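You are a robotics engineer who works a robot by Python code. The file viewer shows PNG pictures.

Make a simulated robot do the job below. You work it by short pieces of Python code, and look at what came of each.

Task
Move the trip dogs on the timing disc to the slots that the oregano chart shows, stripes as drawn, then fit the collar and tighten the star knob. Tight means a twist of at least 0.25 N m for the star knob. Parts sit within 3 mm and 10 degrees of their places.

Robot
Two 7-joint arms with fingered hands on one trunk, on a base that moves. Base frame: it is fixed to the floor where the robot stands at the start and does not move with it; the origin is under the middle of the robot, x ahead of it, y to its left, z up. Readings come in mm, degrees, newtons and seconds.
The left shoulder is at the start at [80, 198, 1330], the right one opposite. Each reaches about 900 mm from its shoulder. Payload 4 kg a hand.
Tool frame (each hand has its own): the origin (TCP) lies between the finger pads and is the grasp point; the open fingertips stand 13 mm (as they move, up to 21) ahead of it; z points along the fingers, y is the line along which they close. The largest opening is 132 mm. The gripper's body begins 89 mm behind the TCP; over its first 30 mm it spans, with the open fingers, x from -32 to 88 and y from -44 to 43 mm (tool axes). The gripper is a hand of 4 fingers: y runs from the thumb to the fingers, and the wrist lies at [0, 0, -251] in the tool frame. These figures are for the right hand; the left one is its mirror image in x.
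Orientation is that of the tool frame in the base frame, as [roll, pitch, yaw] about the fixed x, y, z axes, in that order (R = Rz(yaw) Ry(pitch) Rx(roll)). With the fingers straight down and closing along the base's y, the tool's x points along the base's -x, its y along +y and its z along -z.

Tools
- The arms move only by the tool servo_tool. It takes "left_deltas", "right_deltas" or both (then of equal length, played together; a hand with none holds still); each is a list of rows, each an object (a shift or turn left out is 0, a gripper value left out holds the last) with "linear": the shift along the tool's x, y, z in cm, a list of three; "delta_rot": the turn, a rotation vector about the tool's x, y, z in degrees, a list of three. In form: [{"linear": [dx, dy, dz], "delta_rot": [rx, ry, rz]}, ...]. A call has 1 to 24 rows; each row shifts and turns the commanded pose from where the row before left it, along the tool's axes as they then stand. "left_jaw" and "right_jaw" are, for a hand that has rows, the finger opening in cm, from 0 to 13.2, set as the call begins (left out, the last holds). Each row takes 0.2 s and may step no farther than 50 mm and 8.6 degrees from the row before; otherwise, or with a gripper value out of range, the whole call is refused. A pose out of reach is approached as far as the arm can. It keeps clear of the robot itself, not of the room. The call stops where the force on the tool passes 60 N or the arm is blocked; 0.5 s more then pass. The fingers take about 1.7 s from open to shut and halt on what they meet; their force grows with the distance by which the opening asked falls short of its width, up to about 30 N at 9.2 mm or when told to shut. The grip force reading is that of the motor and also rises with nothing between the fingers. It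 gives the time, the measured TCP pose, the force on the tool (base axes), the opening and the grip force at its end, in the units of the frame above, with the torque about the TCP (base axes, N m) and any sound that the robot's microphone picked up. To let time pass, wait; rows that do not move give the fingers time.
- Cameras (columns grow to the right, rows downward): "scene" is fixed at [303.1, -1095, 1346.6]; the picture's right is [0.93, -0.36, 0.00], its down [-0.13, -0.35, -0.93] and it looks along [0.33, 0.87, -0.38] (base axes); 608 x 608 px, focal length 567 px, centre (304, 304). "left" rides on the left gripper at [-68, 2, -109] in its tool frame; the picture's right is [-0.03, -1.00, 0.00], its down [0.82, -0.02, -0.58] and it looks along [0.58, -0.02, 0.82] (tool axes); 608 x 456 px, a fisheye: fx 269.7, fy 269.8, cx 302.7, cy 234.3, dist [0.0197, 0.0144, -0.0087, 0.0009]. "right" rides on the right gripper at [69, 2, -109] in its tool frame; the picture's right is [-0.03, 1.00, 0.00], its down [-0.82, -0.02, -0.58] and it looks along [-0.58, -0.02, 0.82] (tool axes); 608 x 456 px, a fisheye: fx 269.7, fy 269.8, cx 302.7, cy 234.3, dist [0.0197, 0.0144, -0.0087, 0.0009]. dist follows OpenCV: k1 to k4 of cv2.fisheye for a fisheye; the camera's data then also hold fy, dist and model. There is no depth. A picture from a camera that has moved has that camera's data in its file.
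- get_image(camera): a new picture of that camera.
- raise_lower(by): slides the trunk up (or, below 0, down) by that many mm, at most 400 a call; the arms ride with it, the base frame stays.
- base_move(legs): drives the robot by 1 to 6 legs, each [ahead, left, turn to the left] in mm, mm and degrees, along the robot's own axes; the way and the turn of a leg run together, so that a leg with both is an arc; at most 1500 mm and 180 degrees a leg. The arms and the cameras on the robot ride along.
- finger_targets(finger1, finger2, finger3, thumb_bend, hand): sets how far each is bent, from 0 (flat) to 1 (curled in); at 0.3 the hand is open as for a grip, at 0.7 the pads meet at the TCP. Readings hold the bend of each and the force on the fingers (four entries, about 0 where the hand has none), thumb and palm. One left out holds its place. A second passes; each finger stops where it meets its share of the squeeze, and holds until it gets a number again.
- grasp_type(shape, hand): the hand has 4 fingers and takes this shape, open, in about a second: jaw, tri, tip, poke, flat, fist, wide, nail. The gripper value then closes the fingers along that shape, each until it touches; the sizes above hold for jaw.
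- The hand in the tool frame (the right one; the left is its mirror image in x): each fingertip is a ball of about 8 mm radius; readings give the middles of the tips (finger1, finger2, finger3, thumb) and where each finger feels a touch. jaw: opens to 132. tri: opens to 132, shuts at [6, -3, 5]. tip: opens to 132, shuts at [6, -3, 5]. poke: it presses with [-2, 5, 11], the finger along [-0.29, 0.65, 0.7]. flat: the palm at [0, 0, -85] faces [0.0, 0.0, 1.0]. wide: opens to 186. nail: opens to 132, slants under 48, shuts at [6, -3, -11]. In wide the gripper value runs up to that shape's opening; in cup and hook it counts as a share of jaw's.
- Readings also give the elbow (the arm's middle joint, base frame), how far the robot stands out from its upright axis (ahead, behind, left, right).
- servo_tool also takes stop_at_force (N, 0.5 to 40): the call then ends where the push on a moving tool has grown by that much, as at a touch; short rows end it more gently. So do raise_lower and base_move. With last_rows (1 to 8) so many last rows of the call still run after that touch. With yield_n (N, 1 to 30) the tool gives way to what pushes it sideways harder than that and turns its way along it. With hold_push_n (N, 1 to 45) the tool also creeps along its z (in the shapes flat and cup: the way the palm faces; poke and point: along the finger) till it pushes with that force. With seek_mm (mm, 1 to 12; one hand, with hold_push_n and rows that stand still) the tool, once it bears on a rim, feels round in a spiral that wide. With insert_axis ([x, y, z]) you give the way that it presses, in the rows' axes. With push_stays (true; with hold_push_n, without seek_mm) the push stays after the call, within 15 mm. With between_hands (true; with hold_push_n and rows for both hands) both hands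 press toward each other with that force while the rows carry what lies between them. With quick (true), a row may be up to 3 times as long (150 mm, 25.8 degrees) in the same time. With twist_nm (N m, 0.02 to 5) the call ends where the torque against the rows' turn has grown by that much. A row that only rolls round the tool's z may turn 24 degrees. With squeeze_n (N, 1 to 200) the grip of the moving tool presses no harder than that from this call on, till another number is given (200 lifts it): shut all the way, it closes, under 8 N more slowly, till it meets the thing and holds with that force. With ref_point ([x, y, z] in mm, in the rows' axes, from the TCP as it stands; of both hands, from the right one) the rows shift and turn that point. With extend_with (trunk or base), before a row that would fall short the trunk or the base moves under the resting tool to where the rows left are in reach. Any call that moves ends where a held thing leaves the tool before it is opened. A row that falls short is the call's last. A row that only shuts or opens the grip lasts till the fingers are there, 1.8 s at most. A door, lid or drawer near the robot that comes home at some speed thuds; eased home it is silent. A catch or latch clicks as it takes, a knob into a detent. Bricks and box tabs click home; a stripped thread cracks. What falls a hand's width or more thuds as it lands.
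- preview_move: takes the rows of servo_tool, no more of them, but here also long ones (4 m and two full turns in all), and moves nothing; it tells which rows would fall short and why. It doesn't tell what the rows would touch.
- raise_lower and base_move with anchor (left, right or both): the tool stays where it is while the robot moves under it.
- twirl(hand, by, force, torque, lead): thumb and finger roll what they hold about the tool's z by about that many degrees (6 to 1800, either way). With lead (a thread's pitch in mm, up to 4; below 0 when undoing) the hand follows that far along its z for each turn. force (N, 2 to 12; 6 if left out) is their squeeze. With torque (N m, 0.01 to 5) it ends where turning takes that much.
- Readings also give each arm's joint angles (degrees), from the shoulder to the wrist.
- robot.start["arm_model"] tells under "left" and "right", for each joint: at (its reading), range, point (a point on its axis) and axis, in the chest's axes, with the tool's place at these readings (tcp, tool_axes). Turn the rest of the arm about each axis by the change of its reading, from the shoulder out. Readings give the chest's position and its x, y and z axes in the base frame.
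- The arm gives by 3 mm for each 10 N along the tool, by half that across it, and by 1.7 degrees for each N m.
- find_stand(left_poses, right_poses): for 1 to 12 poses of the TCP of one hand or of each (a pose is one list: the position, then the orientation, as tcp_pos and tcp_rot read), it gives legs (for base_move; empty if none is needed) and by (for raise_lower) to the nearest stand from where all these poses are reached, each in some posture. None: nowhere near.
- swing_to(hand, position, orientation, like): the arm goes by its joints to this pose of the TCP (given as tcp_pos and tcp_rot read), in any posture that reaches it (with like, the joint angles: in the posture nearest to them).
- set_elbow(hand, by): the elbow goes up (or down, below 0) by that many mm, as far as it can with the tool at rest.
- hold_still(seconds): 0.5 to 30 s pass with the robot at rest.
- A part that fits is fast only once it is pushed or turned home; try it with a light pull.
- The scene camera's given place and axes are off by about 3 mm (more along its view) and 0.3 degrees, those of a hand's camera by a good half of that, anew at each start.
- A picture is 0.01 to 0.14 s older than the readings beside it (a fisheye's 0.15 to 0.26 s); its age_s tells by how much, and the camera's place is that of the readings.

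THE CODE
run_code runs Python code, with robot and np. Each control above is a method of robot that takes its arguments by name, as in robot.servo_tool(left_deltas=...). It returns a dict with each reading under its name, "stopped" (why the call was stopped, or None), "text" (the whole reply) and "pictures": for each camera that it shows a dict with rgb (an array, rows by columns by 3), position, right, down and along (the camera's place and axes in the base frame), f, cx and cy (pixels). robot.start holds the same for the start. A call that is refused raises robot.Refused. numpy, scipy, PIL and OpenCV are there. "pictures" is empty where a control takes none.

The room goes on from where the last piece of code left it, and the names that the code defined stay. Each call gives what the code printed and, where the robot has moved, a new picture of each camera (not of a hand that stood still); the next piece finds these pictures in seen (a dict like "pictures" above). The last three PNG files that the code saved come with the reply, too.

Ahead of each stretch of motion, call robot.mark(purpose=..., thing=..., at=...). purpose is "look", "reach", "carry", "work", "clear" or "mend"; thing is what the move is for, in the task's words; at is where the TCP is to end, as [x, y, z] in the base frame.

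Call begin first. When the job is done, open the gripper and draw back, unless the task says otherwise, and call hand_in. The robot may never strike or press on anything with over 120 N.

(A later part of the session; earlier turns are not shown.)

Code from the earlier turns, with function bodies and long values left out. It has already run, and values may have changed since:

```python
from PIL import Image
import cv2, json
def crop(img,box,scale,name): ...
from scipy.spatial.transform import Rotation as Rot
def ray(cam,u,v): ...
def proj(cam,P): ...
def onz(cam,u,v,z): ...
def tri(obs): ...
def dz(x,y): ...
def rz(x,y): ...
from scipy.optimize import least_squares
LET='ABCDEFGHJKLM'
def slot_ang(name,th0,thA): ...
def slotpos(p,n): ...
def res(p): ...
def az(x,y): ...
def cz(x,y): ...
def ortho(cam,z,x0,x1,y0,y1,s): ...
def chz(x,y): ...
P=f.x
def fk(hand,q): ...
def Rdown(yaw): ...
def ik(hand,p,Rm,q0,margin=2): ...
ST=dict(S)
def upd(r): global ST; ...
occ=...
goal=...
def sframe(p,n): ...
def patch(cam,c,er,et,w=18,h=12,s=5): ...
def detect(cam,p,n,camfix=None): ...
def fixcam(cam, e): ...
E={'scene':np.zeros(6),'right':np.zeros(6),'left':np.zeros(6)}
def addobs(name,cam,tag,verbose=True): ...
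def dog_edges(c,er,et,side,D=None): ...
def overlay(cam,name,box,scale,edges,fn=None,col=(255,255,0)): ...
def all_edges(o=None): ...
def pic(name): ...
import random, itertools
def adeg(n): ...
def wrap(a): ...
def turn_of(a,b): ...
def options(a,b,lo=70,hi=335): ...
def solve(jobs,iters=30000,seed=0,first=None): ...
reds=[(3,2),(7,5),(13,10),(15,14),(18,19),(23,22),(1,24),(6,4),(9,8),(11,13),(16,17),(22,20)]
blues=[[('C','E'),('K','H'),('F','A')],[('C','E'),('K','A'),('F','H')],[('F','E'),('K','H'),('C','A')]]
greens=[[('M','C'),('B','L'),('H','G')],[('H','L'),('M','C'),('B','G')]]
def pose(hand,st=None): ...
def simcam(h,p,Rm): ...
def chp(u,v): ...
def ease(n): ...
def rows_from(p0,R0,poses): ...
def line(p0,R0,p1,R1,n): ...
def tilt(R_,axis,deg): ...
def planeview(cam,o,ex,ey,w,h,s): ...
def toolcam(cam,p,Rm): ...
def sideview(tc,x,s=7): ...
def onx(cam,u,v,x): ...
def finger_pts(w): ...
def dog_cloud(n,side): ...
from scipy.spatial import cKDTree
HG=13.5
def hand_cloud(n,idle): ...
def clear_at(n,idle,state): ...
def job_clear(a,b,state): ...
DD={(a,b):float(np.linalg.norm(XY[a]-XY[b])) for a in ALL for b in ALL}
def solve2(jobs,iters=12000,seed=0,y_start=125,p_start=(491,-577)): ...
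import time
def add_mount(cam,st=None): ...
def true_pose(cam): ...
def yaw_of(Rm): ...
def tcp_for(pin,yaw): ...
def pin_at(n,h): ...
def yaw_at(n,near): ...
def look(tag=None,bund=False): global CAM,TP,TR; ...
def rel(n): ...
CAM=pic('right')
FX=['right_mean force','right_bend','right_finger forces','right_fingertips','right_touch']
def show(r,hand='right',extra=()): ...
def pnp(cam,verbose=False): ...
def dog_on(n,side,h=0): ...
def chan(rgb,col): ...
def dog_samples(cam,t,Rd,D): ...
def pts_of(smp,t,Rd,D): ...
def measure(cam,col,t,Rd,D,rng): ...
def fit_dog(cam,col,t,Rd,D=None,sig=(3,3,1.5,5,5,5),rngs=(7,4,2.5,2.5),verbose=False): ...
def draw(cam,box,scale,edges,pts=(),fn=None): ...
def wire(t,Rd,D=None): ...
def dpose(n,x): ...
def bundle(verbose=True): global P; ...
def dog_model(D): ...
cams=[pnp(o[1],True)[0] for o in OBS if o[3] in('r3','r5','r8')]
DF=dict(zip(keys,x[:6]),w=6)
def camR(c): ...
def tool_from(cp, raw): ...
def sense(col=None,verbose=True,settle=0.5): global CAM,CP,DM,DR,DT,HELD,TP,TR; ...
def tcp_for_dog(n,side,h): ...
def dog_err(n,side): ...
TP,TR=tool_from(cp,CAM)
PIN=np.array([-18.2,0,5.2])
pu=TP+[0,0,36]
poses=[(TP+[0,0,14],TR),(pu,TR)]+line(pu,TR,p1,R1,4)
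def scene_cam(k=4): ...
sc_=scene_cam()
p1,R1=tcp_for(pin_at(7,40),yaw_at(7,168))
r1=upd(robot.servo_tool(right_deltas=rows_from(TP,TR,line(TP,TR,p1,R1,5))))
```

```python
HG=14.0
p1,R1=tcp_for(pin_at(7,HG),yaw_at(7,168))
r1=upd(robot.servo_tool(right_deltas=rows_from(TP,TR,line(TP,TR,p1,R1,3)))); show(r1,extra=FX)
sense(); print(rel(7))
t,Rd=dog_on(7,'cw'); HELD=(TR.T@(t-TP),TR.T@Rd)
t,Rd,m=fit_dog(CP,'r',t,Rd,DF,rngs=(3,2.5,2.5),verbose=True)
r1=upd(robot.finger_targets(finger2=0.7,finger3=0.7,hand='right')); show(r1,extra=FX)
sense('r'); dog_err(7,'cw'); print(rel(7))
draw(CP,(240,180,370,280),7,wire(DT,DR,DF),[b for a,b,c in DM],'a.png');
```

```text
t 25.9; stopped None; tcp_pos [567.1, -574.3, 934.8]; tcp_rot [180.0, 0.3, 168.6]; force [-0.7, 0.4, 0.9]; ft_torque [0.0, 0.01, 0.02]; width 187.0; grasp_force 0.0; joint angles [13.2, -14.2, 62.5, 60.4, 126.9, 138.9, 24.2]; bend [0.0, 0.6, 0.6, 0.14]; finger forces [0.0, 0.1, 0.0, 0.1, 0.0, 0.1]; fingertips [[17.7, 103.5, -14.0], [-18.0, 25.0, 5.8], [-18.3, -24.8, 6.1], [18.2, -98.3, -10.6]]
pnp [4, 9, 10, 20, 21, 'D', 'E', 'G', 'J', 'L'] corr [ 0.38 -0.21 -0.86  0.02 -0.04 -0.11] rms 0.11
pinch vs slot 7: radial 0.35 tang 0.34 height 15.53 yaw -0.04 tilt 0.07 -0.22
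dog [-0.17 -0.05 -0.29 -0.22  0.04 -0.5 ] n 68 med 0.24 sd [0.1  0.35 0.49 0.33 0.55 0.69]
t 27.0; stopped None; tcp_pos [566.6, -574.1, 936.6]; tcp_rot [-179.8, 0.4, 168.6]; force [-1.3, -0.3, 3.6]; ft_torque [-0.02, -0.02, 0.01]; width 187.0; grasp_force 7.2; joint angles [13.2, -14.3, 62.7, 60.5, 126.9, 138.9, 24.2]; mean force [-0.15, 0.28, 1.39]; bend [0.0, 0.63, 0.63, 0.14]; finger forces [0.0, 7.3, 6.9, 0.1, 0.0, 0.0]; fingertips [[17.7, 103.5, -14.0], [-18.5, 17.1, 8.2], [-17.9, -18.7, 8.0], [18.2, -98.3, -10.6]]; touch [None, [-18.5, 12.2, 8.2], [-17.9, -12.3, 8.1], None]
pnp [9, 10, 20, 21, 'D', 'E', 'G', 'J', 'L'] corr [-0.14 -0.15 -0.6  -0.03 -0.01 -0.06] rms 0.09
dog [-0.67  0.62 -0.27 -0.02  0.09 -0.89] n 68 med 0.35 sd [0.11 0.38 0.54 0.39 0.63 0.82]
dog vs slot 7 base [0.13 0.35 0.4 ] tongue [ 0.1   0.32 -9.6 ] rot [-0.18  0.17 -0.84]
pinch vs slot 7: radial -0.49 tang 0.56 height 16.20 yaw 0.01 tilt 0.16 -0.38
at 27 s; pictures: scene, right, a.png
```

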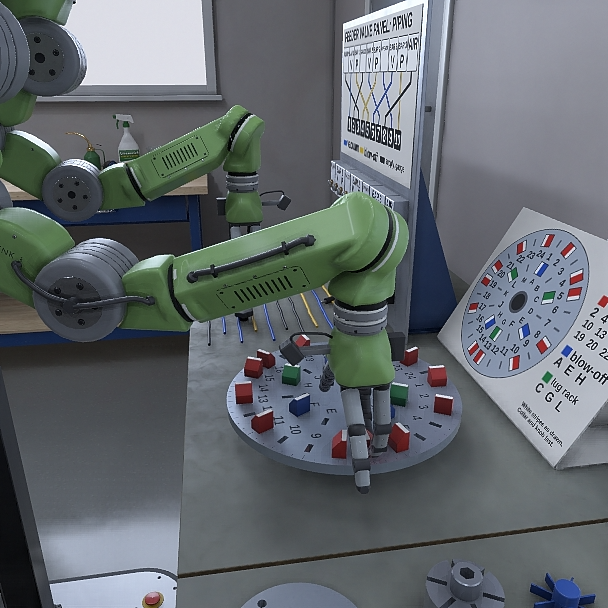

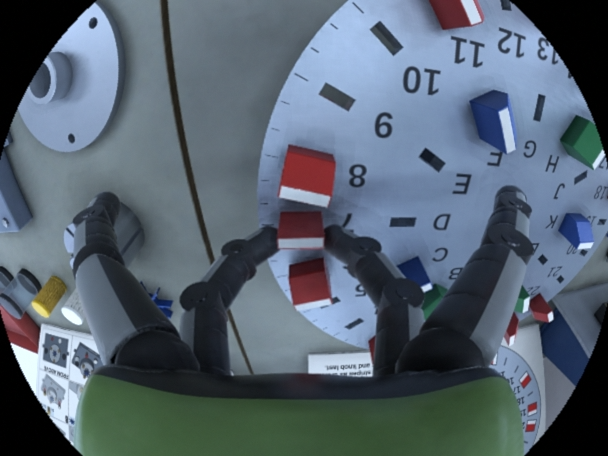

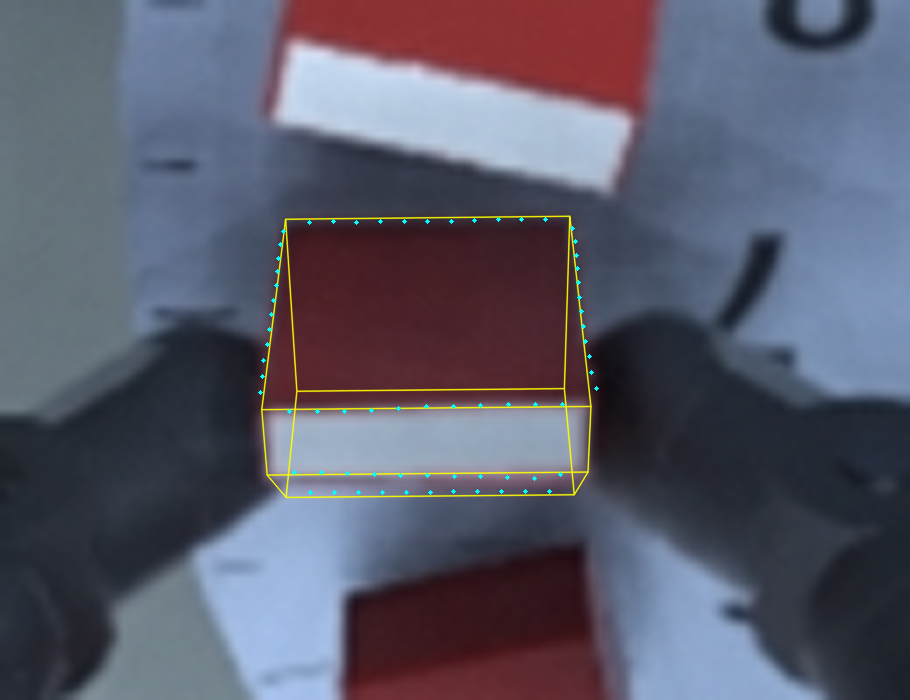

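```python
def seg(a,b,n): return [np.array(a,float)+(np.array(b,float)-np.array(a,float))*u for u in np.linspace(0,1,n)]
def finger_cloud(w):
    pts=[[-18,s*y,z] for y,z in finger_pts(w) for s in(-1,1)]
    for s,tip in((1,(102.5,-12.5)),(-1,(98,-10.5))):
        for y,z in seg(tip,(tip[0]-15,-31),5)+seg((tip[0]-15,-31),(66,-57),5): pts.append([18,s*y,z])
    return np.array(pts,float)
DOGPTS=np.array([[x,y,z] for x in(-12,-6,0,6,12) for y in(-9,-4.5,0,4.5,9) for z in(0,7,14)]+[[x,y,-12.5] for x in(-8,-4,0,4,8) for y in(-3,3)]+[[x,9,26] for x in(-12,0,12)],float)
def clearance(p0,R0,poses,held=False,skip=(),w=34):
    pts=[np.vstack([dog_cloud(n,s) for n,(c,s) in occ.items() if n not in skip]+[[P[:3]+[0,0,z] for z in range(0,22,2)]])]
    tr=cKDTree(pts[0]); fc=finger_cloud(24 if held else w); seq=[(p0,R0)]
    for p,Rm in poses:
        a,Ra=seq[-1]; rv=Rot.from_matrix(Ra.T@Rm).as_rotvec()
        seq+=[(a+(p-a)*u,Ra@Rot.from_rotvec(rv*u).as_matrix()) for u in(.25,.5,.75,1)]
    W=np.array([p+fc@Rm.T for p,Rm in seq]); 
    def sm(W):  # the arm rounds corners
        Wp=np.concatenate([W[:1]]*2+[W]+[W[-1:]]*2); return np.concatenate([W,(Wp[:-4]+Wp[1:-3]+Wp[2:-2]+Wp[3:-1]+Wp[4:])/5])
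    cf=tr.query(sm(W).reshape(-1,3))[0].min()-8.3; cd=99
    if held:
        dp=HELD[0]+DOGPTS@HELD[1].T; cd=tr.query(sm(np.array([p+dp@Rm.T for p,Rm in seq])).reshape(-1,3))[0].min()
    return round(float(cf),1),round(float(cd),1)
FAST=[14.0]
def arch(p0,R0,p1,R1,turn,off,ups,top,downs):
    # off: point in the tool frame that runs along the path; ups/downs/top: its heights over the disc; turn: yaw change in degrees
    a=p0+R0@off; b=p1+R1@off; z0=P[2]; dist=np.linalg.norm((b-a)[:2])
    Rres=Rot.from_euler('z',turn,degrees=True).as_matrix()@R0.T@R1; rv=Rot.from_matrix(Rres).as_rotvec()
    step=8.2 if abs(turn)<35 else FAST[0]
    n=int(max(3,np.ceil(max(dist/38,abs(turn)/step)+0.9))); out=[]
    def add(xy,h,s,u):
        Rm=R0@Rot.from_euler('z',-turn*s,degrees=True).as_matrix()@Rot.from_rotvec(rv*u).as_matrix()
        out.append((np.array([xy[0],xy[1],z0+h])-Rm@off,Rm))
    for h in ups: add(a,h,0,0)
    for i,s in enumerate(ease(n)): add(a+(b-a)*s,top if i<n-1 else (top*2+downs[0])/3,s,0)
    for i,h in enumerate(downs): add(b,h,1,min(1,(i+1)/max(1,len(downs)-1)))
    return out
def go(poses,**kw):
    rows=rows_from(TP,TR,poses)
    for r in rows:
        if abs(r['delta_rot'][0])+abs(r['delta_rot'][1])<1e-6: r['delta_rot'][0]=r['delta_rot'][1]=0.0
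    pv=robot.preview_move(right_deltas=rows)['text']
    if 'every row is in reach' not in pv: raise RuntimeError(pv)
    return upd(robot.servo_tool(right_deltas=rows,**kw))
def brief(r): 
    print('  t',r['t'],r['stopped'],'F',r['right_force'],'fingers',r['right_finger forces'][1:3],[t[1:] for t in r['right_fingertips'][1:3]],'j',r['right_joint angles'],*[l for l in r['text'].split('\n') if 'sound' in l or 'heard' in l])
BIAS=np.zeros(3)
def sense(col=None,verbose=False,settle=0.5):
    global CAM,CP,TP,TR,HELD,DT,DR,DM,NOB
    time.sleep(settle); CAM=pic('right'); CP,ob,e=pnp(CAM,verbose); NOB=len(ob); TP,TR=tool_from(CP,CAM)
    if col:
        t,DR,DM=fit_dog(CP,col,TP+TR@(HELD[0]+BIAS),TR@HELD[1],DF,rngs=(5,3,2.5,2.5),verbose=verbose); DT=t-TR@BIAS; HELD=(TR.T@(DT-TP),TR.T@DR)
def set_bias(n):
    global BIAS,HELD,DT
    los=DT+DR@[0,0,15]-CP['position']; los/=los[2]; b=0.8*los*(DT[2]-P[2]); BIAS=BIAS+TR.T@b; DT=DT-b; HELD=(TR.T@(DT-TP),TR.T@DR)
def carry(a,b,turn,hov=17):
    col=occ[a][0]; side=goal[b][1]; assert goal[b][0]==col and b not in occ
    p1,R1=tcp_for_dog(b,side,hov); y=yaw_of(R1)-yaw_of(TR); assert abs(wrap(y-turn))<15; turn=turn+wrap(y-turn)
    for ups,top,downs in (((7,18),24,(hov,)),((7,24,42),49,(33,21,hov))):
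        poses=arch(TP,TR,p1,R1,turn,HELD[0],ups,top,downs); cl=clearance(TP,TR,poses,True,skip=(a,))
        if cl[0]>3 and cl[1]>8: break
    print('carry',a,b,'rows',len(poses),'top',top,'clear',cl); assert cl[0]>2 and cl[1]>5
    robot.mark(purpose='carry',thing='%s trip dog from slot %s to slot %s'%(CN[col],a,b),at=tcp_for_dog(b,side,0)[0].tolist())
    r=go(poses); brief(r); del occ[a]
    sense(col); dog_err(b,side); assert r['stopped'] is None and min(r['right_finger forces'][1:3])>3
CN={'r':'red','g':'green','b':'blue'}
set_bias(7); print(BIAS)
carry(7,5,30)
draw(CP,(240,180,370,280),7,wire(DT,DR,DF),[b for a,b,c in DM],'a.png');
s_=pic('scene'); crop(s_['rgb'],(360,380,470,480),7,'b.png')
```

```text
[ 0.2  0.  -0.3]
carry 7 5 rows 11 top 49 clear (13.0, 9.5)
  t 29.6 None F [-0.8, 0.1, -0.7] fingers [6.7, 6.7] [[16.6, 8.6], [-17.8, 8.7]] j [10.0, 3.6, 58.0, 44.1, 130.8, 133.3, 0.3]
dog vs slot 5 base [ 1.48  0.78 14.63] tongue [1.71 0.81 4.63] rot [ 0.16 -1.34  1.42]
at 30 s; pictures: scene, right, a.png, b.png
```

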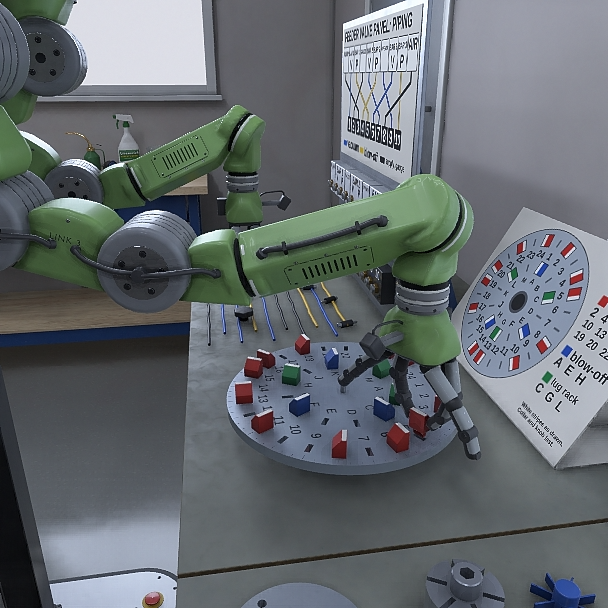

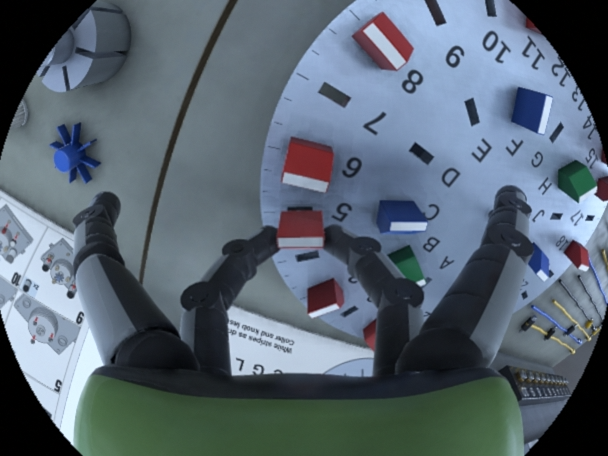

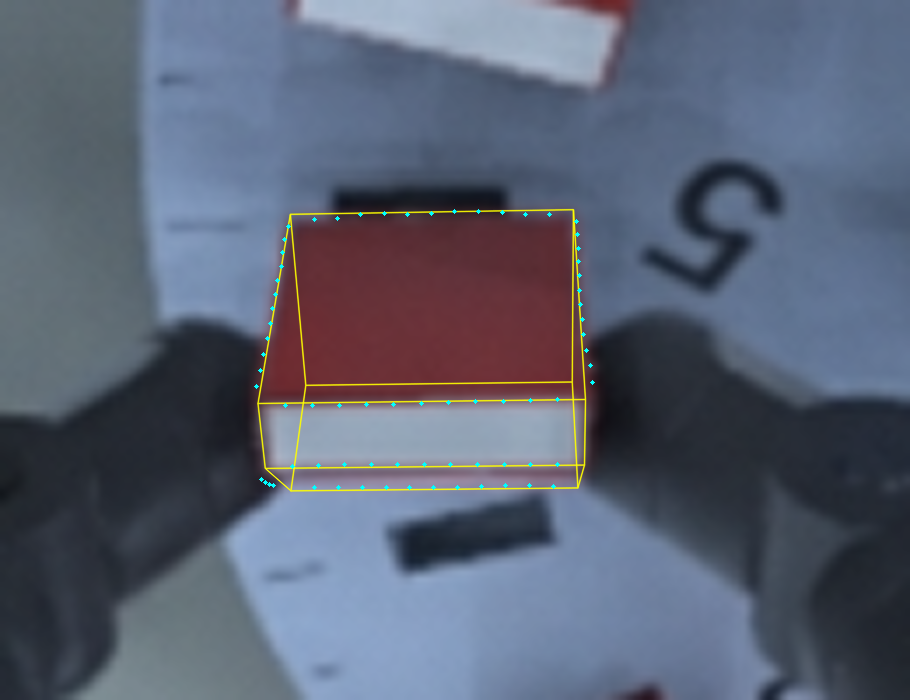

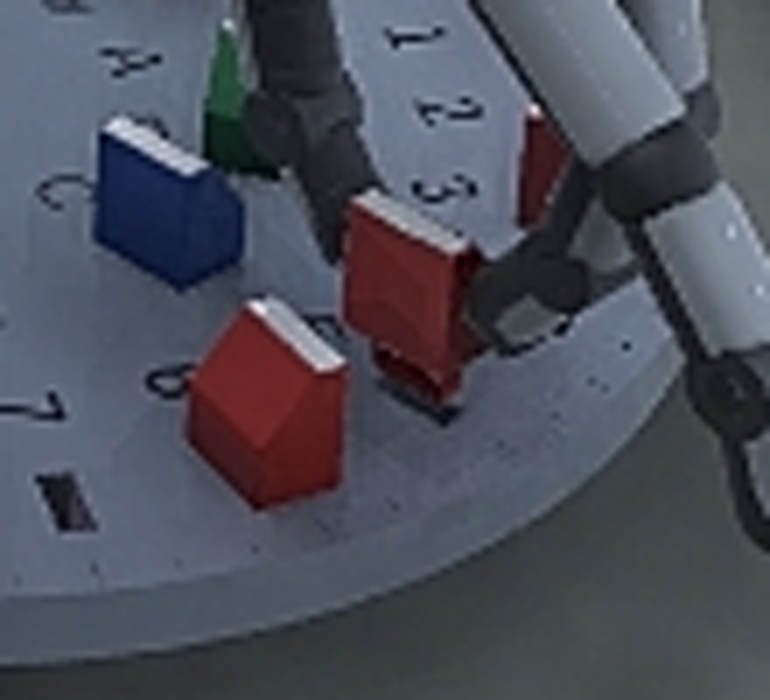

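```python
def insert(b):
    col,side=goal[b]; h0=DT[2]-P[2]
    hs=[max(min(h0,14.5),h0-4),10,5,1,-2.5]
    r=go([tcp_for_dog(b,side,h) for h in hs],stop_at_force=5); brief(r)
    sense(col); dog_err(b,side); return r
r1=insert(5)
draw(CP,(240,180,370,280),7,wire(DT,DR,DF),[b for a,b,c in DM],'a.png');
sc_=scene_cam(2); draw(sc_,(360,380,470,480),7,wire(*dog_on(5,'cw'),DF),[],'b.png');
```

```text
t 31.5 stopped in row 5 (right hand): the force on the tool changed by as much as was asked; the commanded pose now lies on the row's line, as far along as the tool got F [-0.5, 1.1, 2.3] fingers [7.3, 7.1] [[16.7, 8.8], [-17.8, 8.7]] j [9.6, 3.1, 55.8, 44.9, 133.1, 128.8, 5.1]
dog vs slot 5 base [-0.3  -0.15  0.36] tongue [-0.35 -0.23 -9.64] rot [-0.43  0.29 -0.34]
at 32 s; pictures: scene, right, a.png, b.png
```

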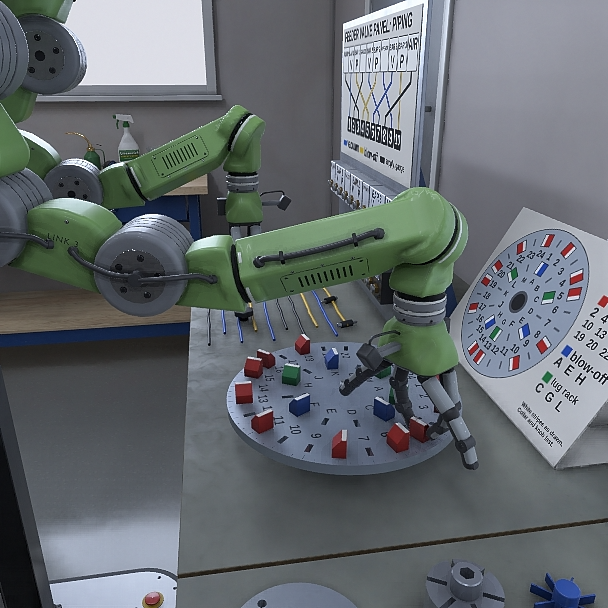

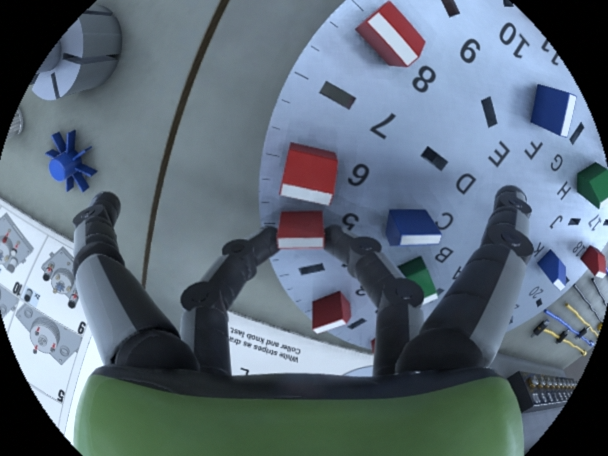

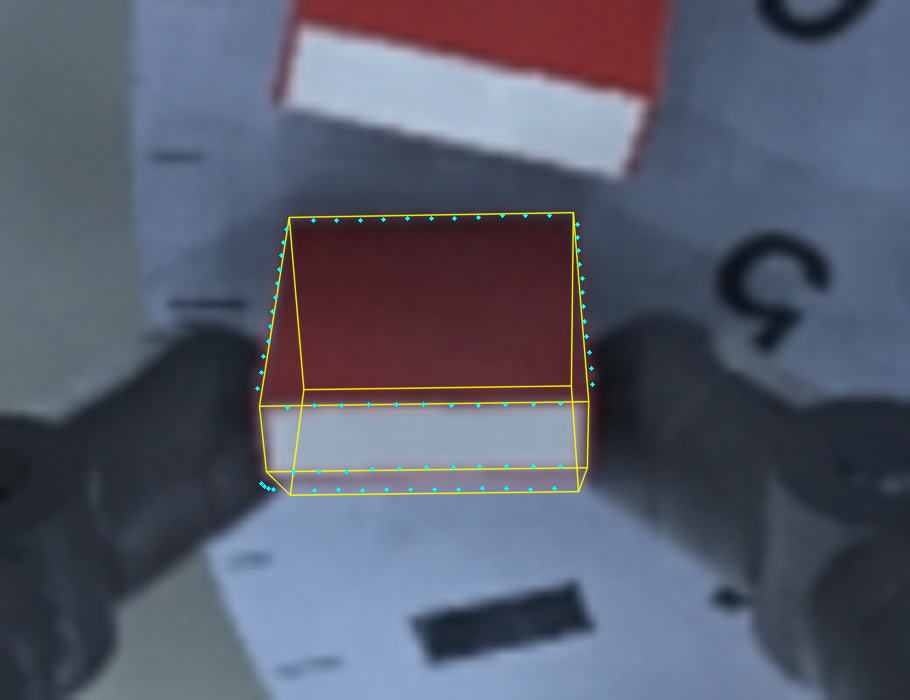

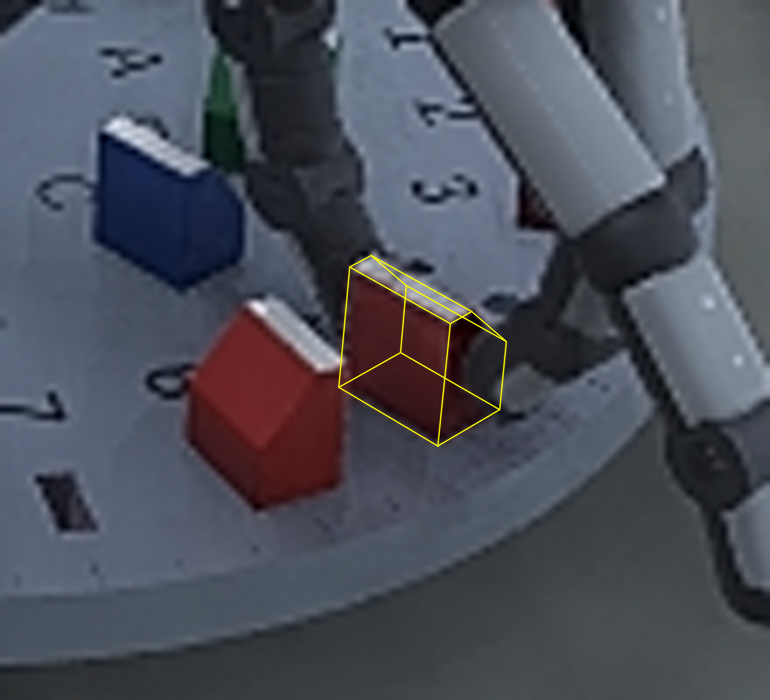

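```python
occ[5]=goal[5]
def solve3(jobs,y_start,last0,iters=9000,seed=0):
    rnd=random.Random(seed); OP={j:options(*j,lo=70,hi=325) for j in jobs}; N=len(jobs)
    def cross(n):
        if isinstance(n,str): return 2*LET.index(n)+1
        return LET[(n-1)//2] if n%2 else None
    def cost(order,ret=False):
        full=set(occ); pen=0
        for a,b in order:
            if b in full: return 1e9
            full.discard(a); pen+=0.35*((cross(a) in full)+(cross(b) in full)); full.add(b)
        st=[(0,y_start,[])]; last=last0
        for j in order:
            ns=[]
            for y0,y1 in OP[j]:
                c,y,pa=min(((c+abs(y0-y)/60+DD[last,j[0]]/200+abs(y1-y0)/60+DD[j]/200,y,pa) for c,y,pa in st),key=lambda z:z[0])
                ns.append((c,y1,pa+[(j,round(float(y0),1),round(float(y1),1))] if ret else pa))
            st=ns; last=j[1]
        b=min(st,key=lambda z:z[0]); return (b[0]+pen,pen,b[2]) if ret else b[0]+pen
    while True:
        od=jobs[:]; rnd.shuffle(od); c=cost(od)
        if c<1e8: break
    best=(c,od)
    for it in range(iters):
        T=1.0*(1-it/iters)+.02; n=od[:]; i,k=sorted(rnd.sample(range(N),2)); m=rnd.random()
        if m<.25: n[i:k+1]=n[i:k+1][::-1]
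        elif m<.65: x=n.pop(rnd.choice((i,k))); n.insert(rnd.randrange(N),x)
        else: sg=n[i:k+1]; del n[i:k+1]; q=rnd.randrange(len(n)+1); n[q:q]=sg
        c2=cost(n)
        if c2<c or rnd.random()<np.exp(max(-50,(c-c2)/T)): od,c=n,c2
        if c<best[0]: best=(c,od)
    return cost(best[1],True)
rem=[j for j in reds if j not in((9,8),(7,5))]; sols=[]
for bl in blues:
  for gr in greens:
    sols+=[solve3(rem+bl+gr,198.5,5,12000,sd) for sd in range(2)]
sols.sort(key=lambda z:z[0])
for s in sols[:3]: print(round(s[0],1),round(s[1],1),s[2])
PLAN=sols[0][2]
for j,y0,y1 in PLAN:
    out=[]
    for n,y in((j[0],y0),(j[1],y1)):
        p1,R1=tcp_for(pin_at(n,HG),y); ph,_=tcp_for(pin_at(n,64),y); pu=TP+[0,0,45]
        ym=(198.5+y)/2
        poses=[(pu,TR),((pu+ph)/2,Rdown(ym)),(ph,R1),(p1,R1)]
        tx=robot.preview_move(right_deltas=rows_from(TP,TR,poses))['text'].split('\n')[0]
        out.append('ok' if 'every row' in tx else tx)
    print(j,out)
```

```text
34.0 3.2 [(('C', 'E'), 198.5, 138.5), ((22, 20), 123.5, 153.5), ((23, 22), 108.5, 123.5), (('M', 'C'), 108.5, 198.5), ((6, 4), 183.5, 213.5), ((3, 2), 228.5, 243.5), ((1, 24), 258.5, 273.5), ((13, 10), 258.5, 303.5), ((11, 13), 288.5, 258.5), ((15, 14), 228.5, 243.5), (('H', 'G'), 228.5, 78.5), (('F', 'H'), 108.5, 228.5), ((16, 17), 213.5, 198.5), ((18, 19), 183.5, 168.5), (('K', 'A'), 168.5, 258.5), (('B', 'L'), 228.5, 318.5)]
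34.4 3.2 [(('C', 'E'), 198.5, 138.5), (('F', 'A'), 108.5, 258.5), ((13, 10), 258.5, 303.5), ((11, 13), 288.5, 258.5), ((15, 14), 228.5, 243.5), (('H', 'G'), 228.5, 78.5), ((1, 24), 78.5, 93.5), ((22, 20), 123.5, 153.5), (('K', 'H'), 168.5, 228.5), ((16, 17), 213.5, 198.5), ((18, 19), 183.5, 168.5), ((23, 22), 108.5, 123.5), (('M', 'C'), 108.5, 198.5), ((6, 4), 183.5, 213.5), ((3, 2), 228.5, 243.5), (('B', 'L'), 228.5, 318.5)]
34.4 3.2 [(('C', 'E'), 198.5, 138.5), (('F', 'A'), 108.5, 258.5), ((13, 10), 258.5, 303.5), ((11, 13), 288.5, 258.5), ((15, 14), 228.5, 243.5), (('H', 'G'), 228.5, 78.5), ((1, 24), 78.5, 93.5), ((22, 20), 123.5, 153.5), (('K', 'H'), 168.5, 228.5), ((16, 17), 213.5, 198.5), ((18, 19), 183.5, 168.5), ((23, 22), 108.5, 123.5), (('M', 'C'), 108.5, 198.5), ((6, 4), 183.5, 213.5), ((3, 2), 228.5, 243.5), (('B', 'L'), 228.5, 318.5)]
('C', 'E') ['ok', 'ok']
(22, 20) ['ok', 'ok']
(23, 22) ['ok', 'ok']
('M', 'C') ['ok', 'ok']
(6, 4) ['ok', 'ok']
(3, 2) ['ok', 'ok']
(1, 24) ['ok', 'ok']
(13, 10) ['ok', 'ok']
(11, 13) ["right hand would fall short: row 3 (row 3: the arm would meet the robot's body; short by 14.0 mm and 7.0 degrees; another posture of the arm reaches the last pose; with extend_with the robot looks for a place from which the rows are in reach)", 'ok']
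(15, 14) ['ok', 'ok']
('H', 'G') ['ok', 'ok']
('F', 'H') ['ok', 'ok']
(16, 17) ['ok', 'ok']
(18, 19) ['ok', 'ok']
('K', 'A') ['ok', 'ok']
('B', 'L') ['ok', 'ok']
at 32 s; pictures: scene
```

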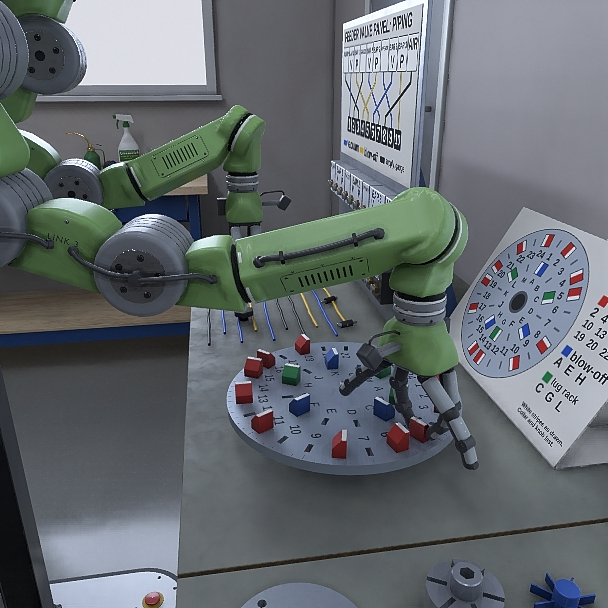

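```python
def cross(n):
    if isinstance(n,str): return 2*LET.index(n)+1
    return LET[(n-1)//2] if n%2 else None
def release(b):
    occ[b]=goal[b]
    robot.mark(purpose='clear',thing='%s trip dog in slot %s'%(CN[goal[b][0]],b),at=(TP+[0,0,32]).tolist())
    r=upd(robot.finger_targets(finger2=0.6,finger3=0.6,hand='right')); brief(r)
    if max(r['right_finger forces'])>1.2: r=upd(robot.hold_still(seconds=0.5)); brief(r)
    assert max(r['right_finger forces'])<1.2
    sense(settle=0.3)
def reach(a,yaw):
    y=yaw_at(a,yaw); c,er,et=sframe(P,a); off=0
    if cross(a) in occ: off=-0.8 if isinstance(a,str) else 0.8
    p1,R1=tcp_for(pin_at(a,HG)+er*off,y); y0=yaw_of(TR); turn=y-(y0 if y0>40 else y0+360)
    poses=arch(TP,TR,p1,R1,turn,PIN,(22,40),48,(30,19,HG)); cl=clearance(TP,TR,poses)
    print('reach',a,'rows',len(poses),'turn %.0f'%turn,'clear',cl); assert cl[0]>1
    robot.mark(purpose='reach',thing='%s trip dog in slot %s'%(CN[occ[a][0]],a),at=p1.tolist())
    r=go(poses); brief(r); sense(); print(' ',rel(a),NOB)
    d=TP+TR@PIN-c
    assert r['stopped'] is None and abs(d@er)<3 and abs(d@et)<2.8 and 10.5<d[2]<17.5 and max(r['right_finger forces'])<1.5
def grip(a):
    global HELD,BIAS
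    col,side=occ[a]
    r=upd(robot.finger_targets(finger2=0.7,finger3=0.7,hand='right')); brief(r)
    if min(r['right_finger forces'][1:3])<4: r=upd(robot.hold_still(seconds=0.5)); brief(r)
    assert min(r['right_finger forces'][1:3])>4
    sense(); t,Rd=dog_on(a,side); HELD=(TR.T@(t-TP),TR.T@Rd); BIAS=np.zeros(3)
    sense(col,settle=0); dog_err(a,side); set_bias(a)
def views(b):
    a=draw(CP,(240,180,370,280),5,wire(DT,DR,DF),[q for _,q,_ in DM])
    sc_=scene_cam(1); u,v=proj(sc_,slotpos(P,b)).astype(int)
    c=draw(sc_,(u-50,v-60,u+50,v+40),5,[])
    return np.hstack([a,c])
release(5); reach('C',198.5); grip('C'); carry('C','E',-60,hov=19)
Image.fromarray(views('E')).save('a.png')
```

```text
t 32.5 None F [0.5, -0.6, 0.9] fingers [0.0, 0.0] [[23.2, 5.7], [-24.4, 5.7]] j [9.6, 3.2, 55.7, 44.8, 133.0, 128.7, 5.1]
reach C rows 8 turn 1 clear (2.8, 99.0)
  t 34.5 None F [-0.6, -0.2, 1.1] fingers [0.0, 0.0] [[23.2, 5.7], [-24.4, 5.7]] j [3.9, -6.5, 60.9, 51.5, 130.6, 134.0, 6.8]
  pinch vs slot C: radial -0.87 tang -0.41 height 15.83 yaw 0.27 tilt -0.11 -0.34 7
  t 35.4 None F [0.4, -1.2, 2.0] fingers [6.3, 6.9] [[16.9, 7.7], [-17.8, 8.1]] j [3.9, -6.5, 61.0, 51.5, 130.6, 134.1, 6.7]
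dog vs slot C base [0.87 1.4  3.19] tongue [ 0.97  0.93 -6.8 ] rot [-2.68 -0.58  0.68]
carry C E rows 9 top 24 clear (5.7, 18.3)
Traceback (most recent call last):
  File "code41", line 35, in <module>
    release(5); reach('C',198.5); grip('C'); carry('C','E',-60,hov=19)
                                             ~~~~~^^^^^^^^^^^^^^^^^^^^
  File "code38", line 62, in carry
    r=go(poses); brief(r); del occ[a]
  File "code38", line 42, in go
    return upd(robot.servo_tool(right_deltas=rows,**kw))
               ~~~~~~~~~~~~~~~~^^^^^^^^^^^^^^^^^^^^^^^^
Refused: row 4 steps farther than a row can; nothing moved
at 35 s; pictures: scene, right
```

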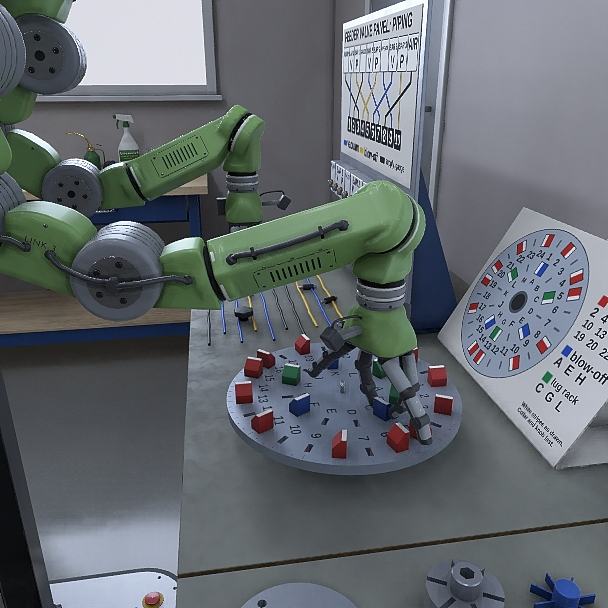

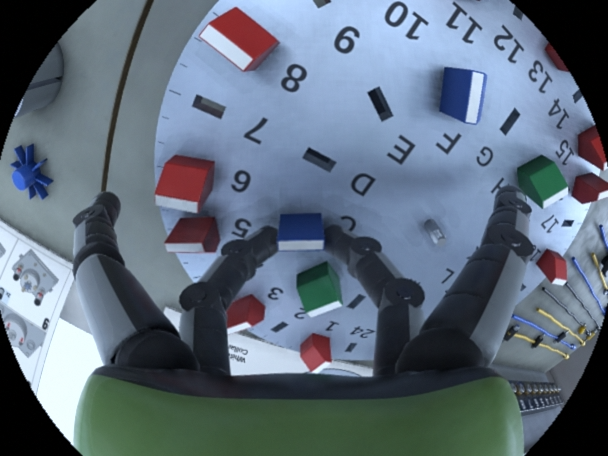

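```python
FAST[0]=8.3
box=(255,195,345,265)
a=draw(CP,box,8,wire(*dog_on('C','cw'),DF),[q for _,q,_ in DM])
rgb=CAM['rgb'].astype(float); x0,y0,x1,y1=box; w=rgb[y0:y1,x0:x1]
def vis(ch,lo,hi): 
    g=np.clip((ch-lo)/(hi-lo)*255,0,255).astype(np.uint8); g=cv2.resize(g,None,fx=8,fy=8,interpolation=cv2.INTER_CUBIC); return np.dstack([g]*3)
b=vis(w[...,2]-(w[...,0]+w[...,1])/2,0,70); c=vis(w[...,2]-1.28*(w[...,0]+w[...,1])/2,-15,45); d=vis(np.log((w[...,2]+5)/((w[...,0]+w[...,1])/2+5)),0.1,0.9)
Image.fromarray(np.vstack([np.hstack([a,b]),np.hstack([c,d])])).save('a.png')
for nm,(u,v) in dict(face=(300,225),stripe=(300,243),disc=(300,200),shade=(300,210),finger=(335,238),below=(300,256)).items(): print(nm,rgb[v-1:v+2,u-2:u+3].mean((0,1)))
```

```text
face [24.7 41.8 85.9]
stripe [146.9 163.7 182.9]
disc [ 80.3  97.2 124.5]
shade [64.1 77.5 98.7]
finger [34.5 40.1 51.7]
below [ 94.6 113.7 143.3]
at 35 s; pictures: a.png
```

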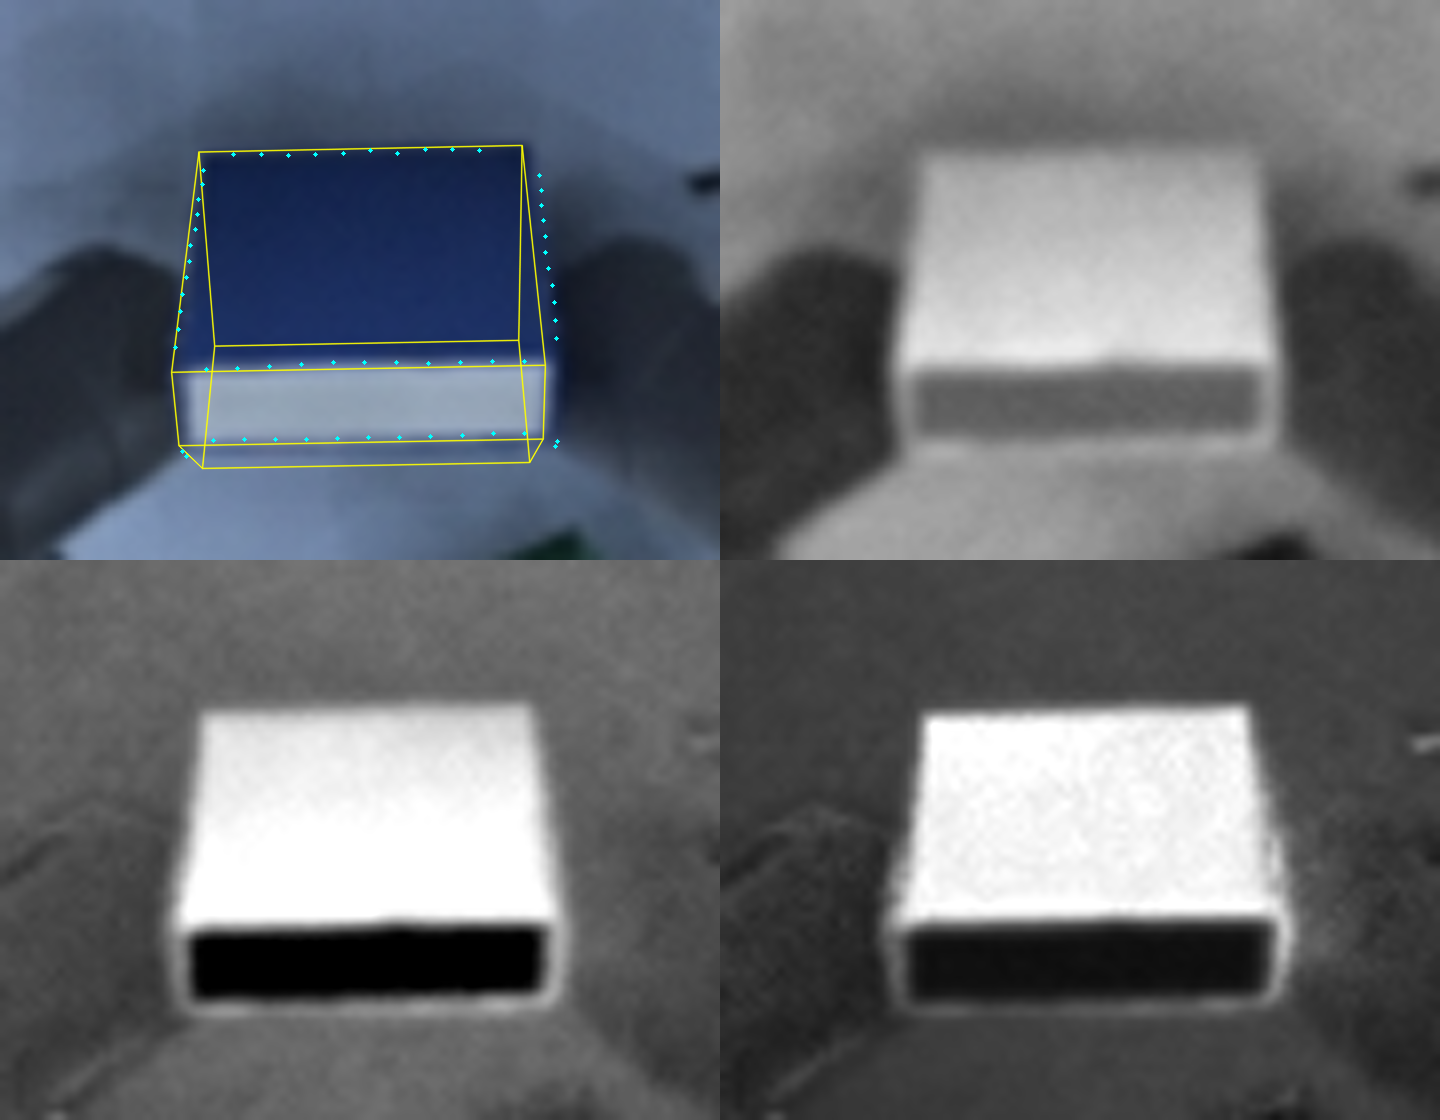

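```python
def chan(rgb,col):
    a=rgb.astype(float); R_,G_,B_=a[...,0]*1.21,a[...,1],a[...,2]*0.78
    return {'r':R_-(G_+B_)/2,'g':G_-(R_+B_)/2,'b':1.25*(B_-(R_+G_)/2)}[col],a.mean(2)
def dog_model(D):
    W,L,h1,h2=D['W'],D['L'],D['h1'],D['h2']
    prof=np.array([(-W/2,0),(W/2,0),(W/2,h2-.3),(D['yb'],h2-.3),(-W/2,h1)]); nrm=[]; ed=[]; up=np.array([0,0,1.])
    for k in range(5):
        d=prof[(k+1)%5]-prof[k]; n=np.array([0,d[1],-d[0]]); nrm.append(n/np.linalg.norm(n))
    for k in range(5):
        ed.append((np.r_[-L/2,prof[k]],np.r_[L/2,prof[k]],nrm[k-1],nrm[k],'end' if k in(2,3) else 'x'))
        for s in(-1,1): ed.append((np.r_[s*L/2,prof[k]],np.r_[s*L/2,prof[(k+1)%5]],nrm[k],np.array([s,0,0.]),'end' if k==2 else 's'))
    l=D['Ls']/2
    for y in(D['y0'],D['y1']): ed.append((np.array([-l,y,h2]),np.array([l,y,h2]),up,up,'top'))
    for s in(-1,1): ed.append((np.array([s*l,D['y0'],h2]),np.array([s*l,D['y1'],h2]),up,up,'top'))
    return ed
def dog_samples(cam,t,Rd,D):
    cp=Rd.T@(cam['position']-t); out=[]
    for i,(a,b,n1,n2,kind) in enumerate(dog_model(D)):
        v=cp-(a+b)/2; v/=np.linalg.norm(v); v1,v2=n1@v,n2@v
        if max(v1,v2)<0.0 or kind=='end': continue
        if min(v1,v2)>0 and kind!='top': continue
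        if kind!='top' and max(v1,v2)<0.3 and min(a[2],b[2])>10: continue   # a face seen almost edge-on
        ln=np.linalg.norm(b-a); k=max(4,int(ln/2))
        for u in np.linspace(1.8/ln,1-1.8/ln,k): out.append((i,u,kind))
    return out
occ0={9:('r','ccw'),11:('r','ccw'),'F':('b','ccw'),7:('r','cw'),'H':('g','cw'),'C':('b','cw'),'B':('g','ccw'),6:('r','ccw')}
ids=list(occ0); sets=[(cams[0],[9,11,'F']),(cams[1],[9,11,'F',7,'H']),(cams[2],[11,'F',7,'H']),(CP,['C','B',6,'F'])]
def dpose(n,x):
    t,Rd=dog_on(n,occ0[n][1]); return t+Rd@[x[0],x[1],0],Rd@Rot.from_euler('z',x[2],degrees=True).as_matrix()
keys=['L','W','h1','h2','y0','y1','Ls']; K=len(keys)
x=np.r_[23.8,17.8,14.5,26.1,2.4,8.4,22.6,np.zeros(3*len(ids))]
for it in range(3):
    D=dict(zip(keys,x[:K]),w=6,yb=2); ms=[(c,n,measure(c,occ0[n][0],*dpose(n,x[K+3*ids.index(n):]),D,2.5)) for c,ns in sets for n in ns]
    def r_(x):
        D=dict(zip(keys,x[:K]),w=6,yb=2); o=[]
        for c,n,m in ms:
            o.append(((proj(c,pts_of([a for a,_,_ in m],*dpose(n,x[K+3*ids.index(n):]),D)[0])-np.array([b for _,b,_ in m]))*np.array([k for _,_,k in m])).sum(1)/.4)
        return np.r_[np.concatenate(o),x[K:]/.3]
    f=least_squares(r_,x,loss='soft_l1'); x=f.x
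with np.printoptions(precision=2): print(x[:K],x[K:].reshape(-1,3),np.median(abs(f.fun))*.4)
DF=dict(zip(keys,x[:K]),w=6,yb=2)
t,Rd=dog_on('C','cw'); HELD=(TR.T@(t-TP),TR.T@Rd); BIAS=np.zeros(3)
sense('b',verbose=True,settle=0); dog_err('C','cw'); set_bias('C'); dog_err('C','cw')
draw(CP,box,10,wire(DT,DR,DF),[q for _,q,_ in DM],'a.png');
```

```text
[23.17 17.37 14.08 25.89  2.49  8.37 22.52] [[-0.    0.23 -0.06]
 [-0.04  0.06  0.1 ]
 [-0.02  0.07 -0.49]
 [-0.26 -0.17 -1.12]
 [-0.24  0.69  0.58]
 [ 0.55  0.24  0.03]
 [ 0.02  0.37  0.01]
 [ 0.1   0.27 -0.06]] 0.21243799433303057
pnp [2, 7, 24, 'A', 'D', 'E', 'G'] corr [-0.39  0.19  0.23  0.05  0.05 -0.1 ] rms 0.10
dog [ 0.62  1.52  2.14 -1.49  0.15  0.22] n 65 med 0.11 sd [0.1  0.32 0.49 0.35 0.37 0.66]
dog vs slot C base [0.58 1.17 2.15] tongue [ 0.56  0.91 -7.84] rot [-1.49  0.15  0.22]
dog vs slot C base [ 0.55 -0.13  0.43] tongue [ 0.52 -0.38 -9.57] rot [-1.49  0.15  0.22]
at 35 s; pictures: a.png
```

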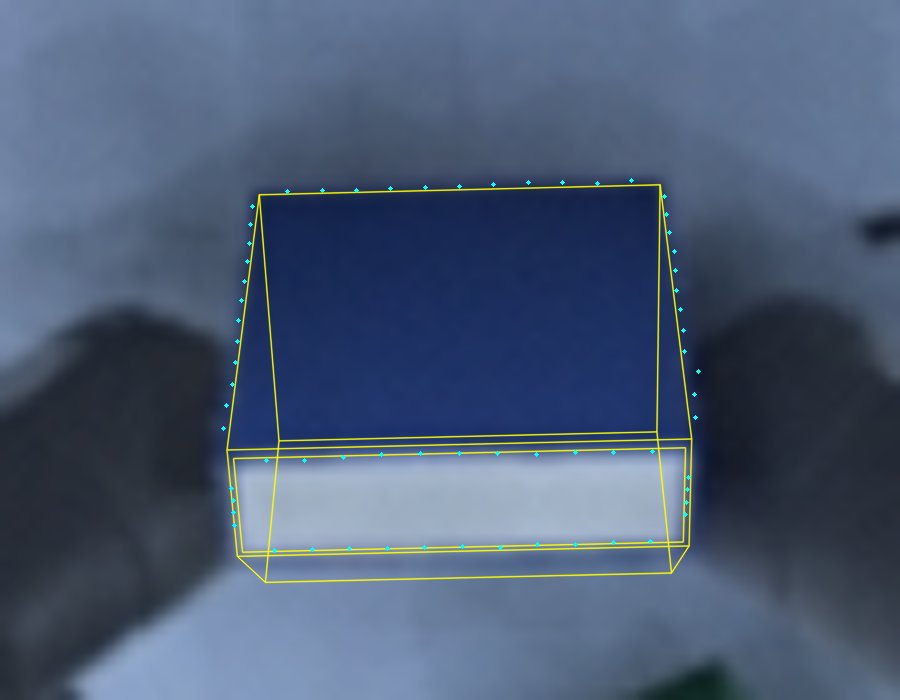

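```python
BI=(np.zeros(3),np.eye(3))
def sense(col=None,verbose=False,settle=0.5):
    global CAM,CP,TP,TR,HELD,DT,DR,DM,NOB
    time.sleep(settle); CAM=pic('right'); CP,ob,e=pnp(CAM,verbose); NOB=len(ob); TP,TR=tool_from(CP,CAM)
    if col:
        Rf=TR@HELD[1]@BI[1].T; tf=TP+TR@HELD[0]-Rf@BI[0]
        t,Rd,DM=fit_dog(CP,col,tf,Rf,DF,sig=(3,3,0.6,3,3,3),rngs=(5,3,2.5,2.5),verbose=verbose)
        DT=t+Rd@BI[0]; DR=Rd@BI[1]; HELD=(TR.T@(DT-TP),TR.T@DR)
def seat_ref(a):
    global BI,HELD,DT,DR,DM
    col,side=occ[a]
    tc_,Rc,DM=fit_dog(CP,col,*dog_on(a,side),DF,sig=(1,1,.02,.1,.1,2),rngs=(4,3,2.5,2.5))
    tf,Rf,_=fit_dog(CP,col,tc_,Rc,DF,sig=(9,9,9,15,15,15),rngs=(2.5,2.5,2.5))
    BI=(Rf.T@(tc_-tf),Rf.T@Rc); DT,DR=tc_,Rc; HELD=(TR.T@(DT-TP),TR.T@DR)
    print('  bias',BI[0],np.degrees(Rot.from_matrix(BI[1]).as_rotvec()),end=' ')
def grip(a):
    r=upd(robot.finger_targets(finger2=0.7,finger3=0.7,hand='right')); brief(r)
    if min(r['right_finger forces'][1:3])<4: r=upd(robot.hold_still(seconds=0.5)); brief(r)
    assert min(r['right_finger forces'][1:3])>4
    sense(); seat_ref(a); dog_err(a,occ[a][1])
def arch(p0,R0,p1,R1,turn,off,ups,top,downs):
    a=p0+R0@off; b=p1+R1@off; z0=P[2]; dist=np.linalg.norm((b-a)[:2])
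    rv=Rot.from_matrix(Rot.from_euler('z',turn,degrees=True).as_matrix()@R0.T@R1).as_rotvec()
    e0=e1=0.0
    if abs(turn)>100 and len(downs)>1: e0=e1=5.5*np.sign(turn)     # long turns begin and end in the rise and the descent
    mid=turn-e0-e1; n=int(max(3,np.ceil(max(dist/38,abs(mid)/8.45)+(0.9 if e0==0 else 0)))); out=[]
    def add(xy,h,ang,u):
        Rm=R0@Rot.from_euler('z',-ang,degrees=True).as_matrix()@Rot.from_rotvec(rv*u).as_matrix()
        out.append((np.array([xy[0],xy[1],z0+h])-Rm@off,Rm))
    for i,h in enumerate(ups): add(a,h,e0 if i==len(ups)-1 else 0,0)
    for i,s in enumerate(ease(n)): add(a+(b-a)*s,top if i<n-1 else (top*2+downs[0])/3,e0+mid*(s if e0==0 else (i+1)/n),0)
    for i,h in enumerate(downs): add(b,h,turn,min(1,(i+1)/max(1,len(downs)-1)))
    return out
def carry(a,b,turn,hov=19):
    col=occ[a][0]; side=goal[b][1]; assert goal[b][0]==col and b not in occ
    p1,R1=tcp_for_dog(b,side,hov); y=yaw_of(R1)-yaw_of(TR); assert abs(wrap(y-turn))<15; turn=turn+wrap(y-turn)
    for ups,top,downs in (((7,19),25,(hov,)),((7,20,34),38,(26,hov)),((8,26,43),50,(34,23,hov))):
        poses=arch(TP,TR,p1,R1,turn,HELD[0],ups,top,downs); cl=clearance(TP,TR,poses,True,skip=(a,))
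        if cl[0]>4 and cl[1]>9 and len(poses)<=24: break
    print('carry',a,b,'rows',len(poses),'top',top,'clear',cl); assert cl[0]>2 and cl[1]>5
    robot.mark(purpose='carry',thing='%s trip dog from slot %s to slot %s'%(CN[col],a,b),at=tcp_for_dog(b,side,0)[0].tolist())
    r=go(poses); brief(r); del occ[a]
    sense(col); print(' ',NOB,end=' '); dog_err(b,side); assert r['stopped'] is None and min(r['right_finger forces'][1:3])>3
sense(settle=0); seat_ref('C'); dog_err('C','cw')
carry('C','E',-60)
Image.fromarray(views('E')).save('a.png')
```

```text
bias [-0.  -0.9 -2.2] [ 1.4 -0.1 -0.1] dog vs slot C base [0.57 0.21 0.  ] tongue [  0.57   0.2  -10.  ] rot [-0.06  0.01  0.15]
carry C E rows 12 top 25 clear (5.7, 18.8)
  t 38.3 None F [0.8, -0.7, -0.9] fingers [6.4, 6.4] [[17.9, 9.1], [-16.7, 8.2]] j [1.6, -23.1, 61.8, 75.7, 116.8, 151.7, 55.6]
  10 dog vs slot E base [ 0.33  0.51 15.76] tongue [-0.06  0.53  5.77] rot [ 0.12  2.25 -0.49]
at 38 s; pictures: scene, right, a.png
```

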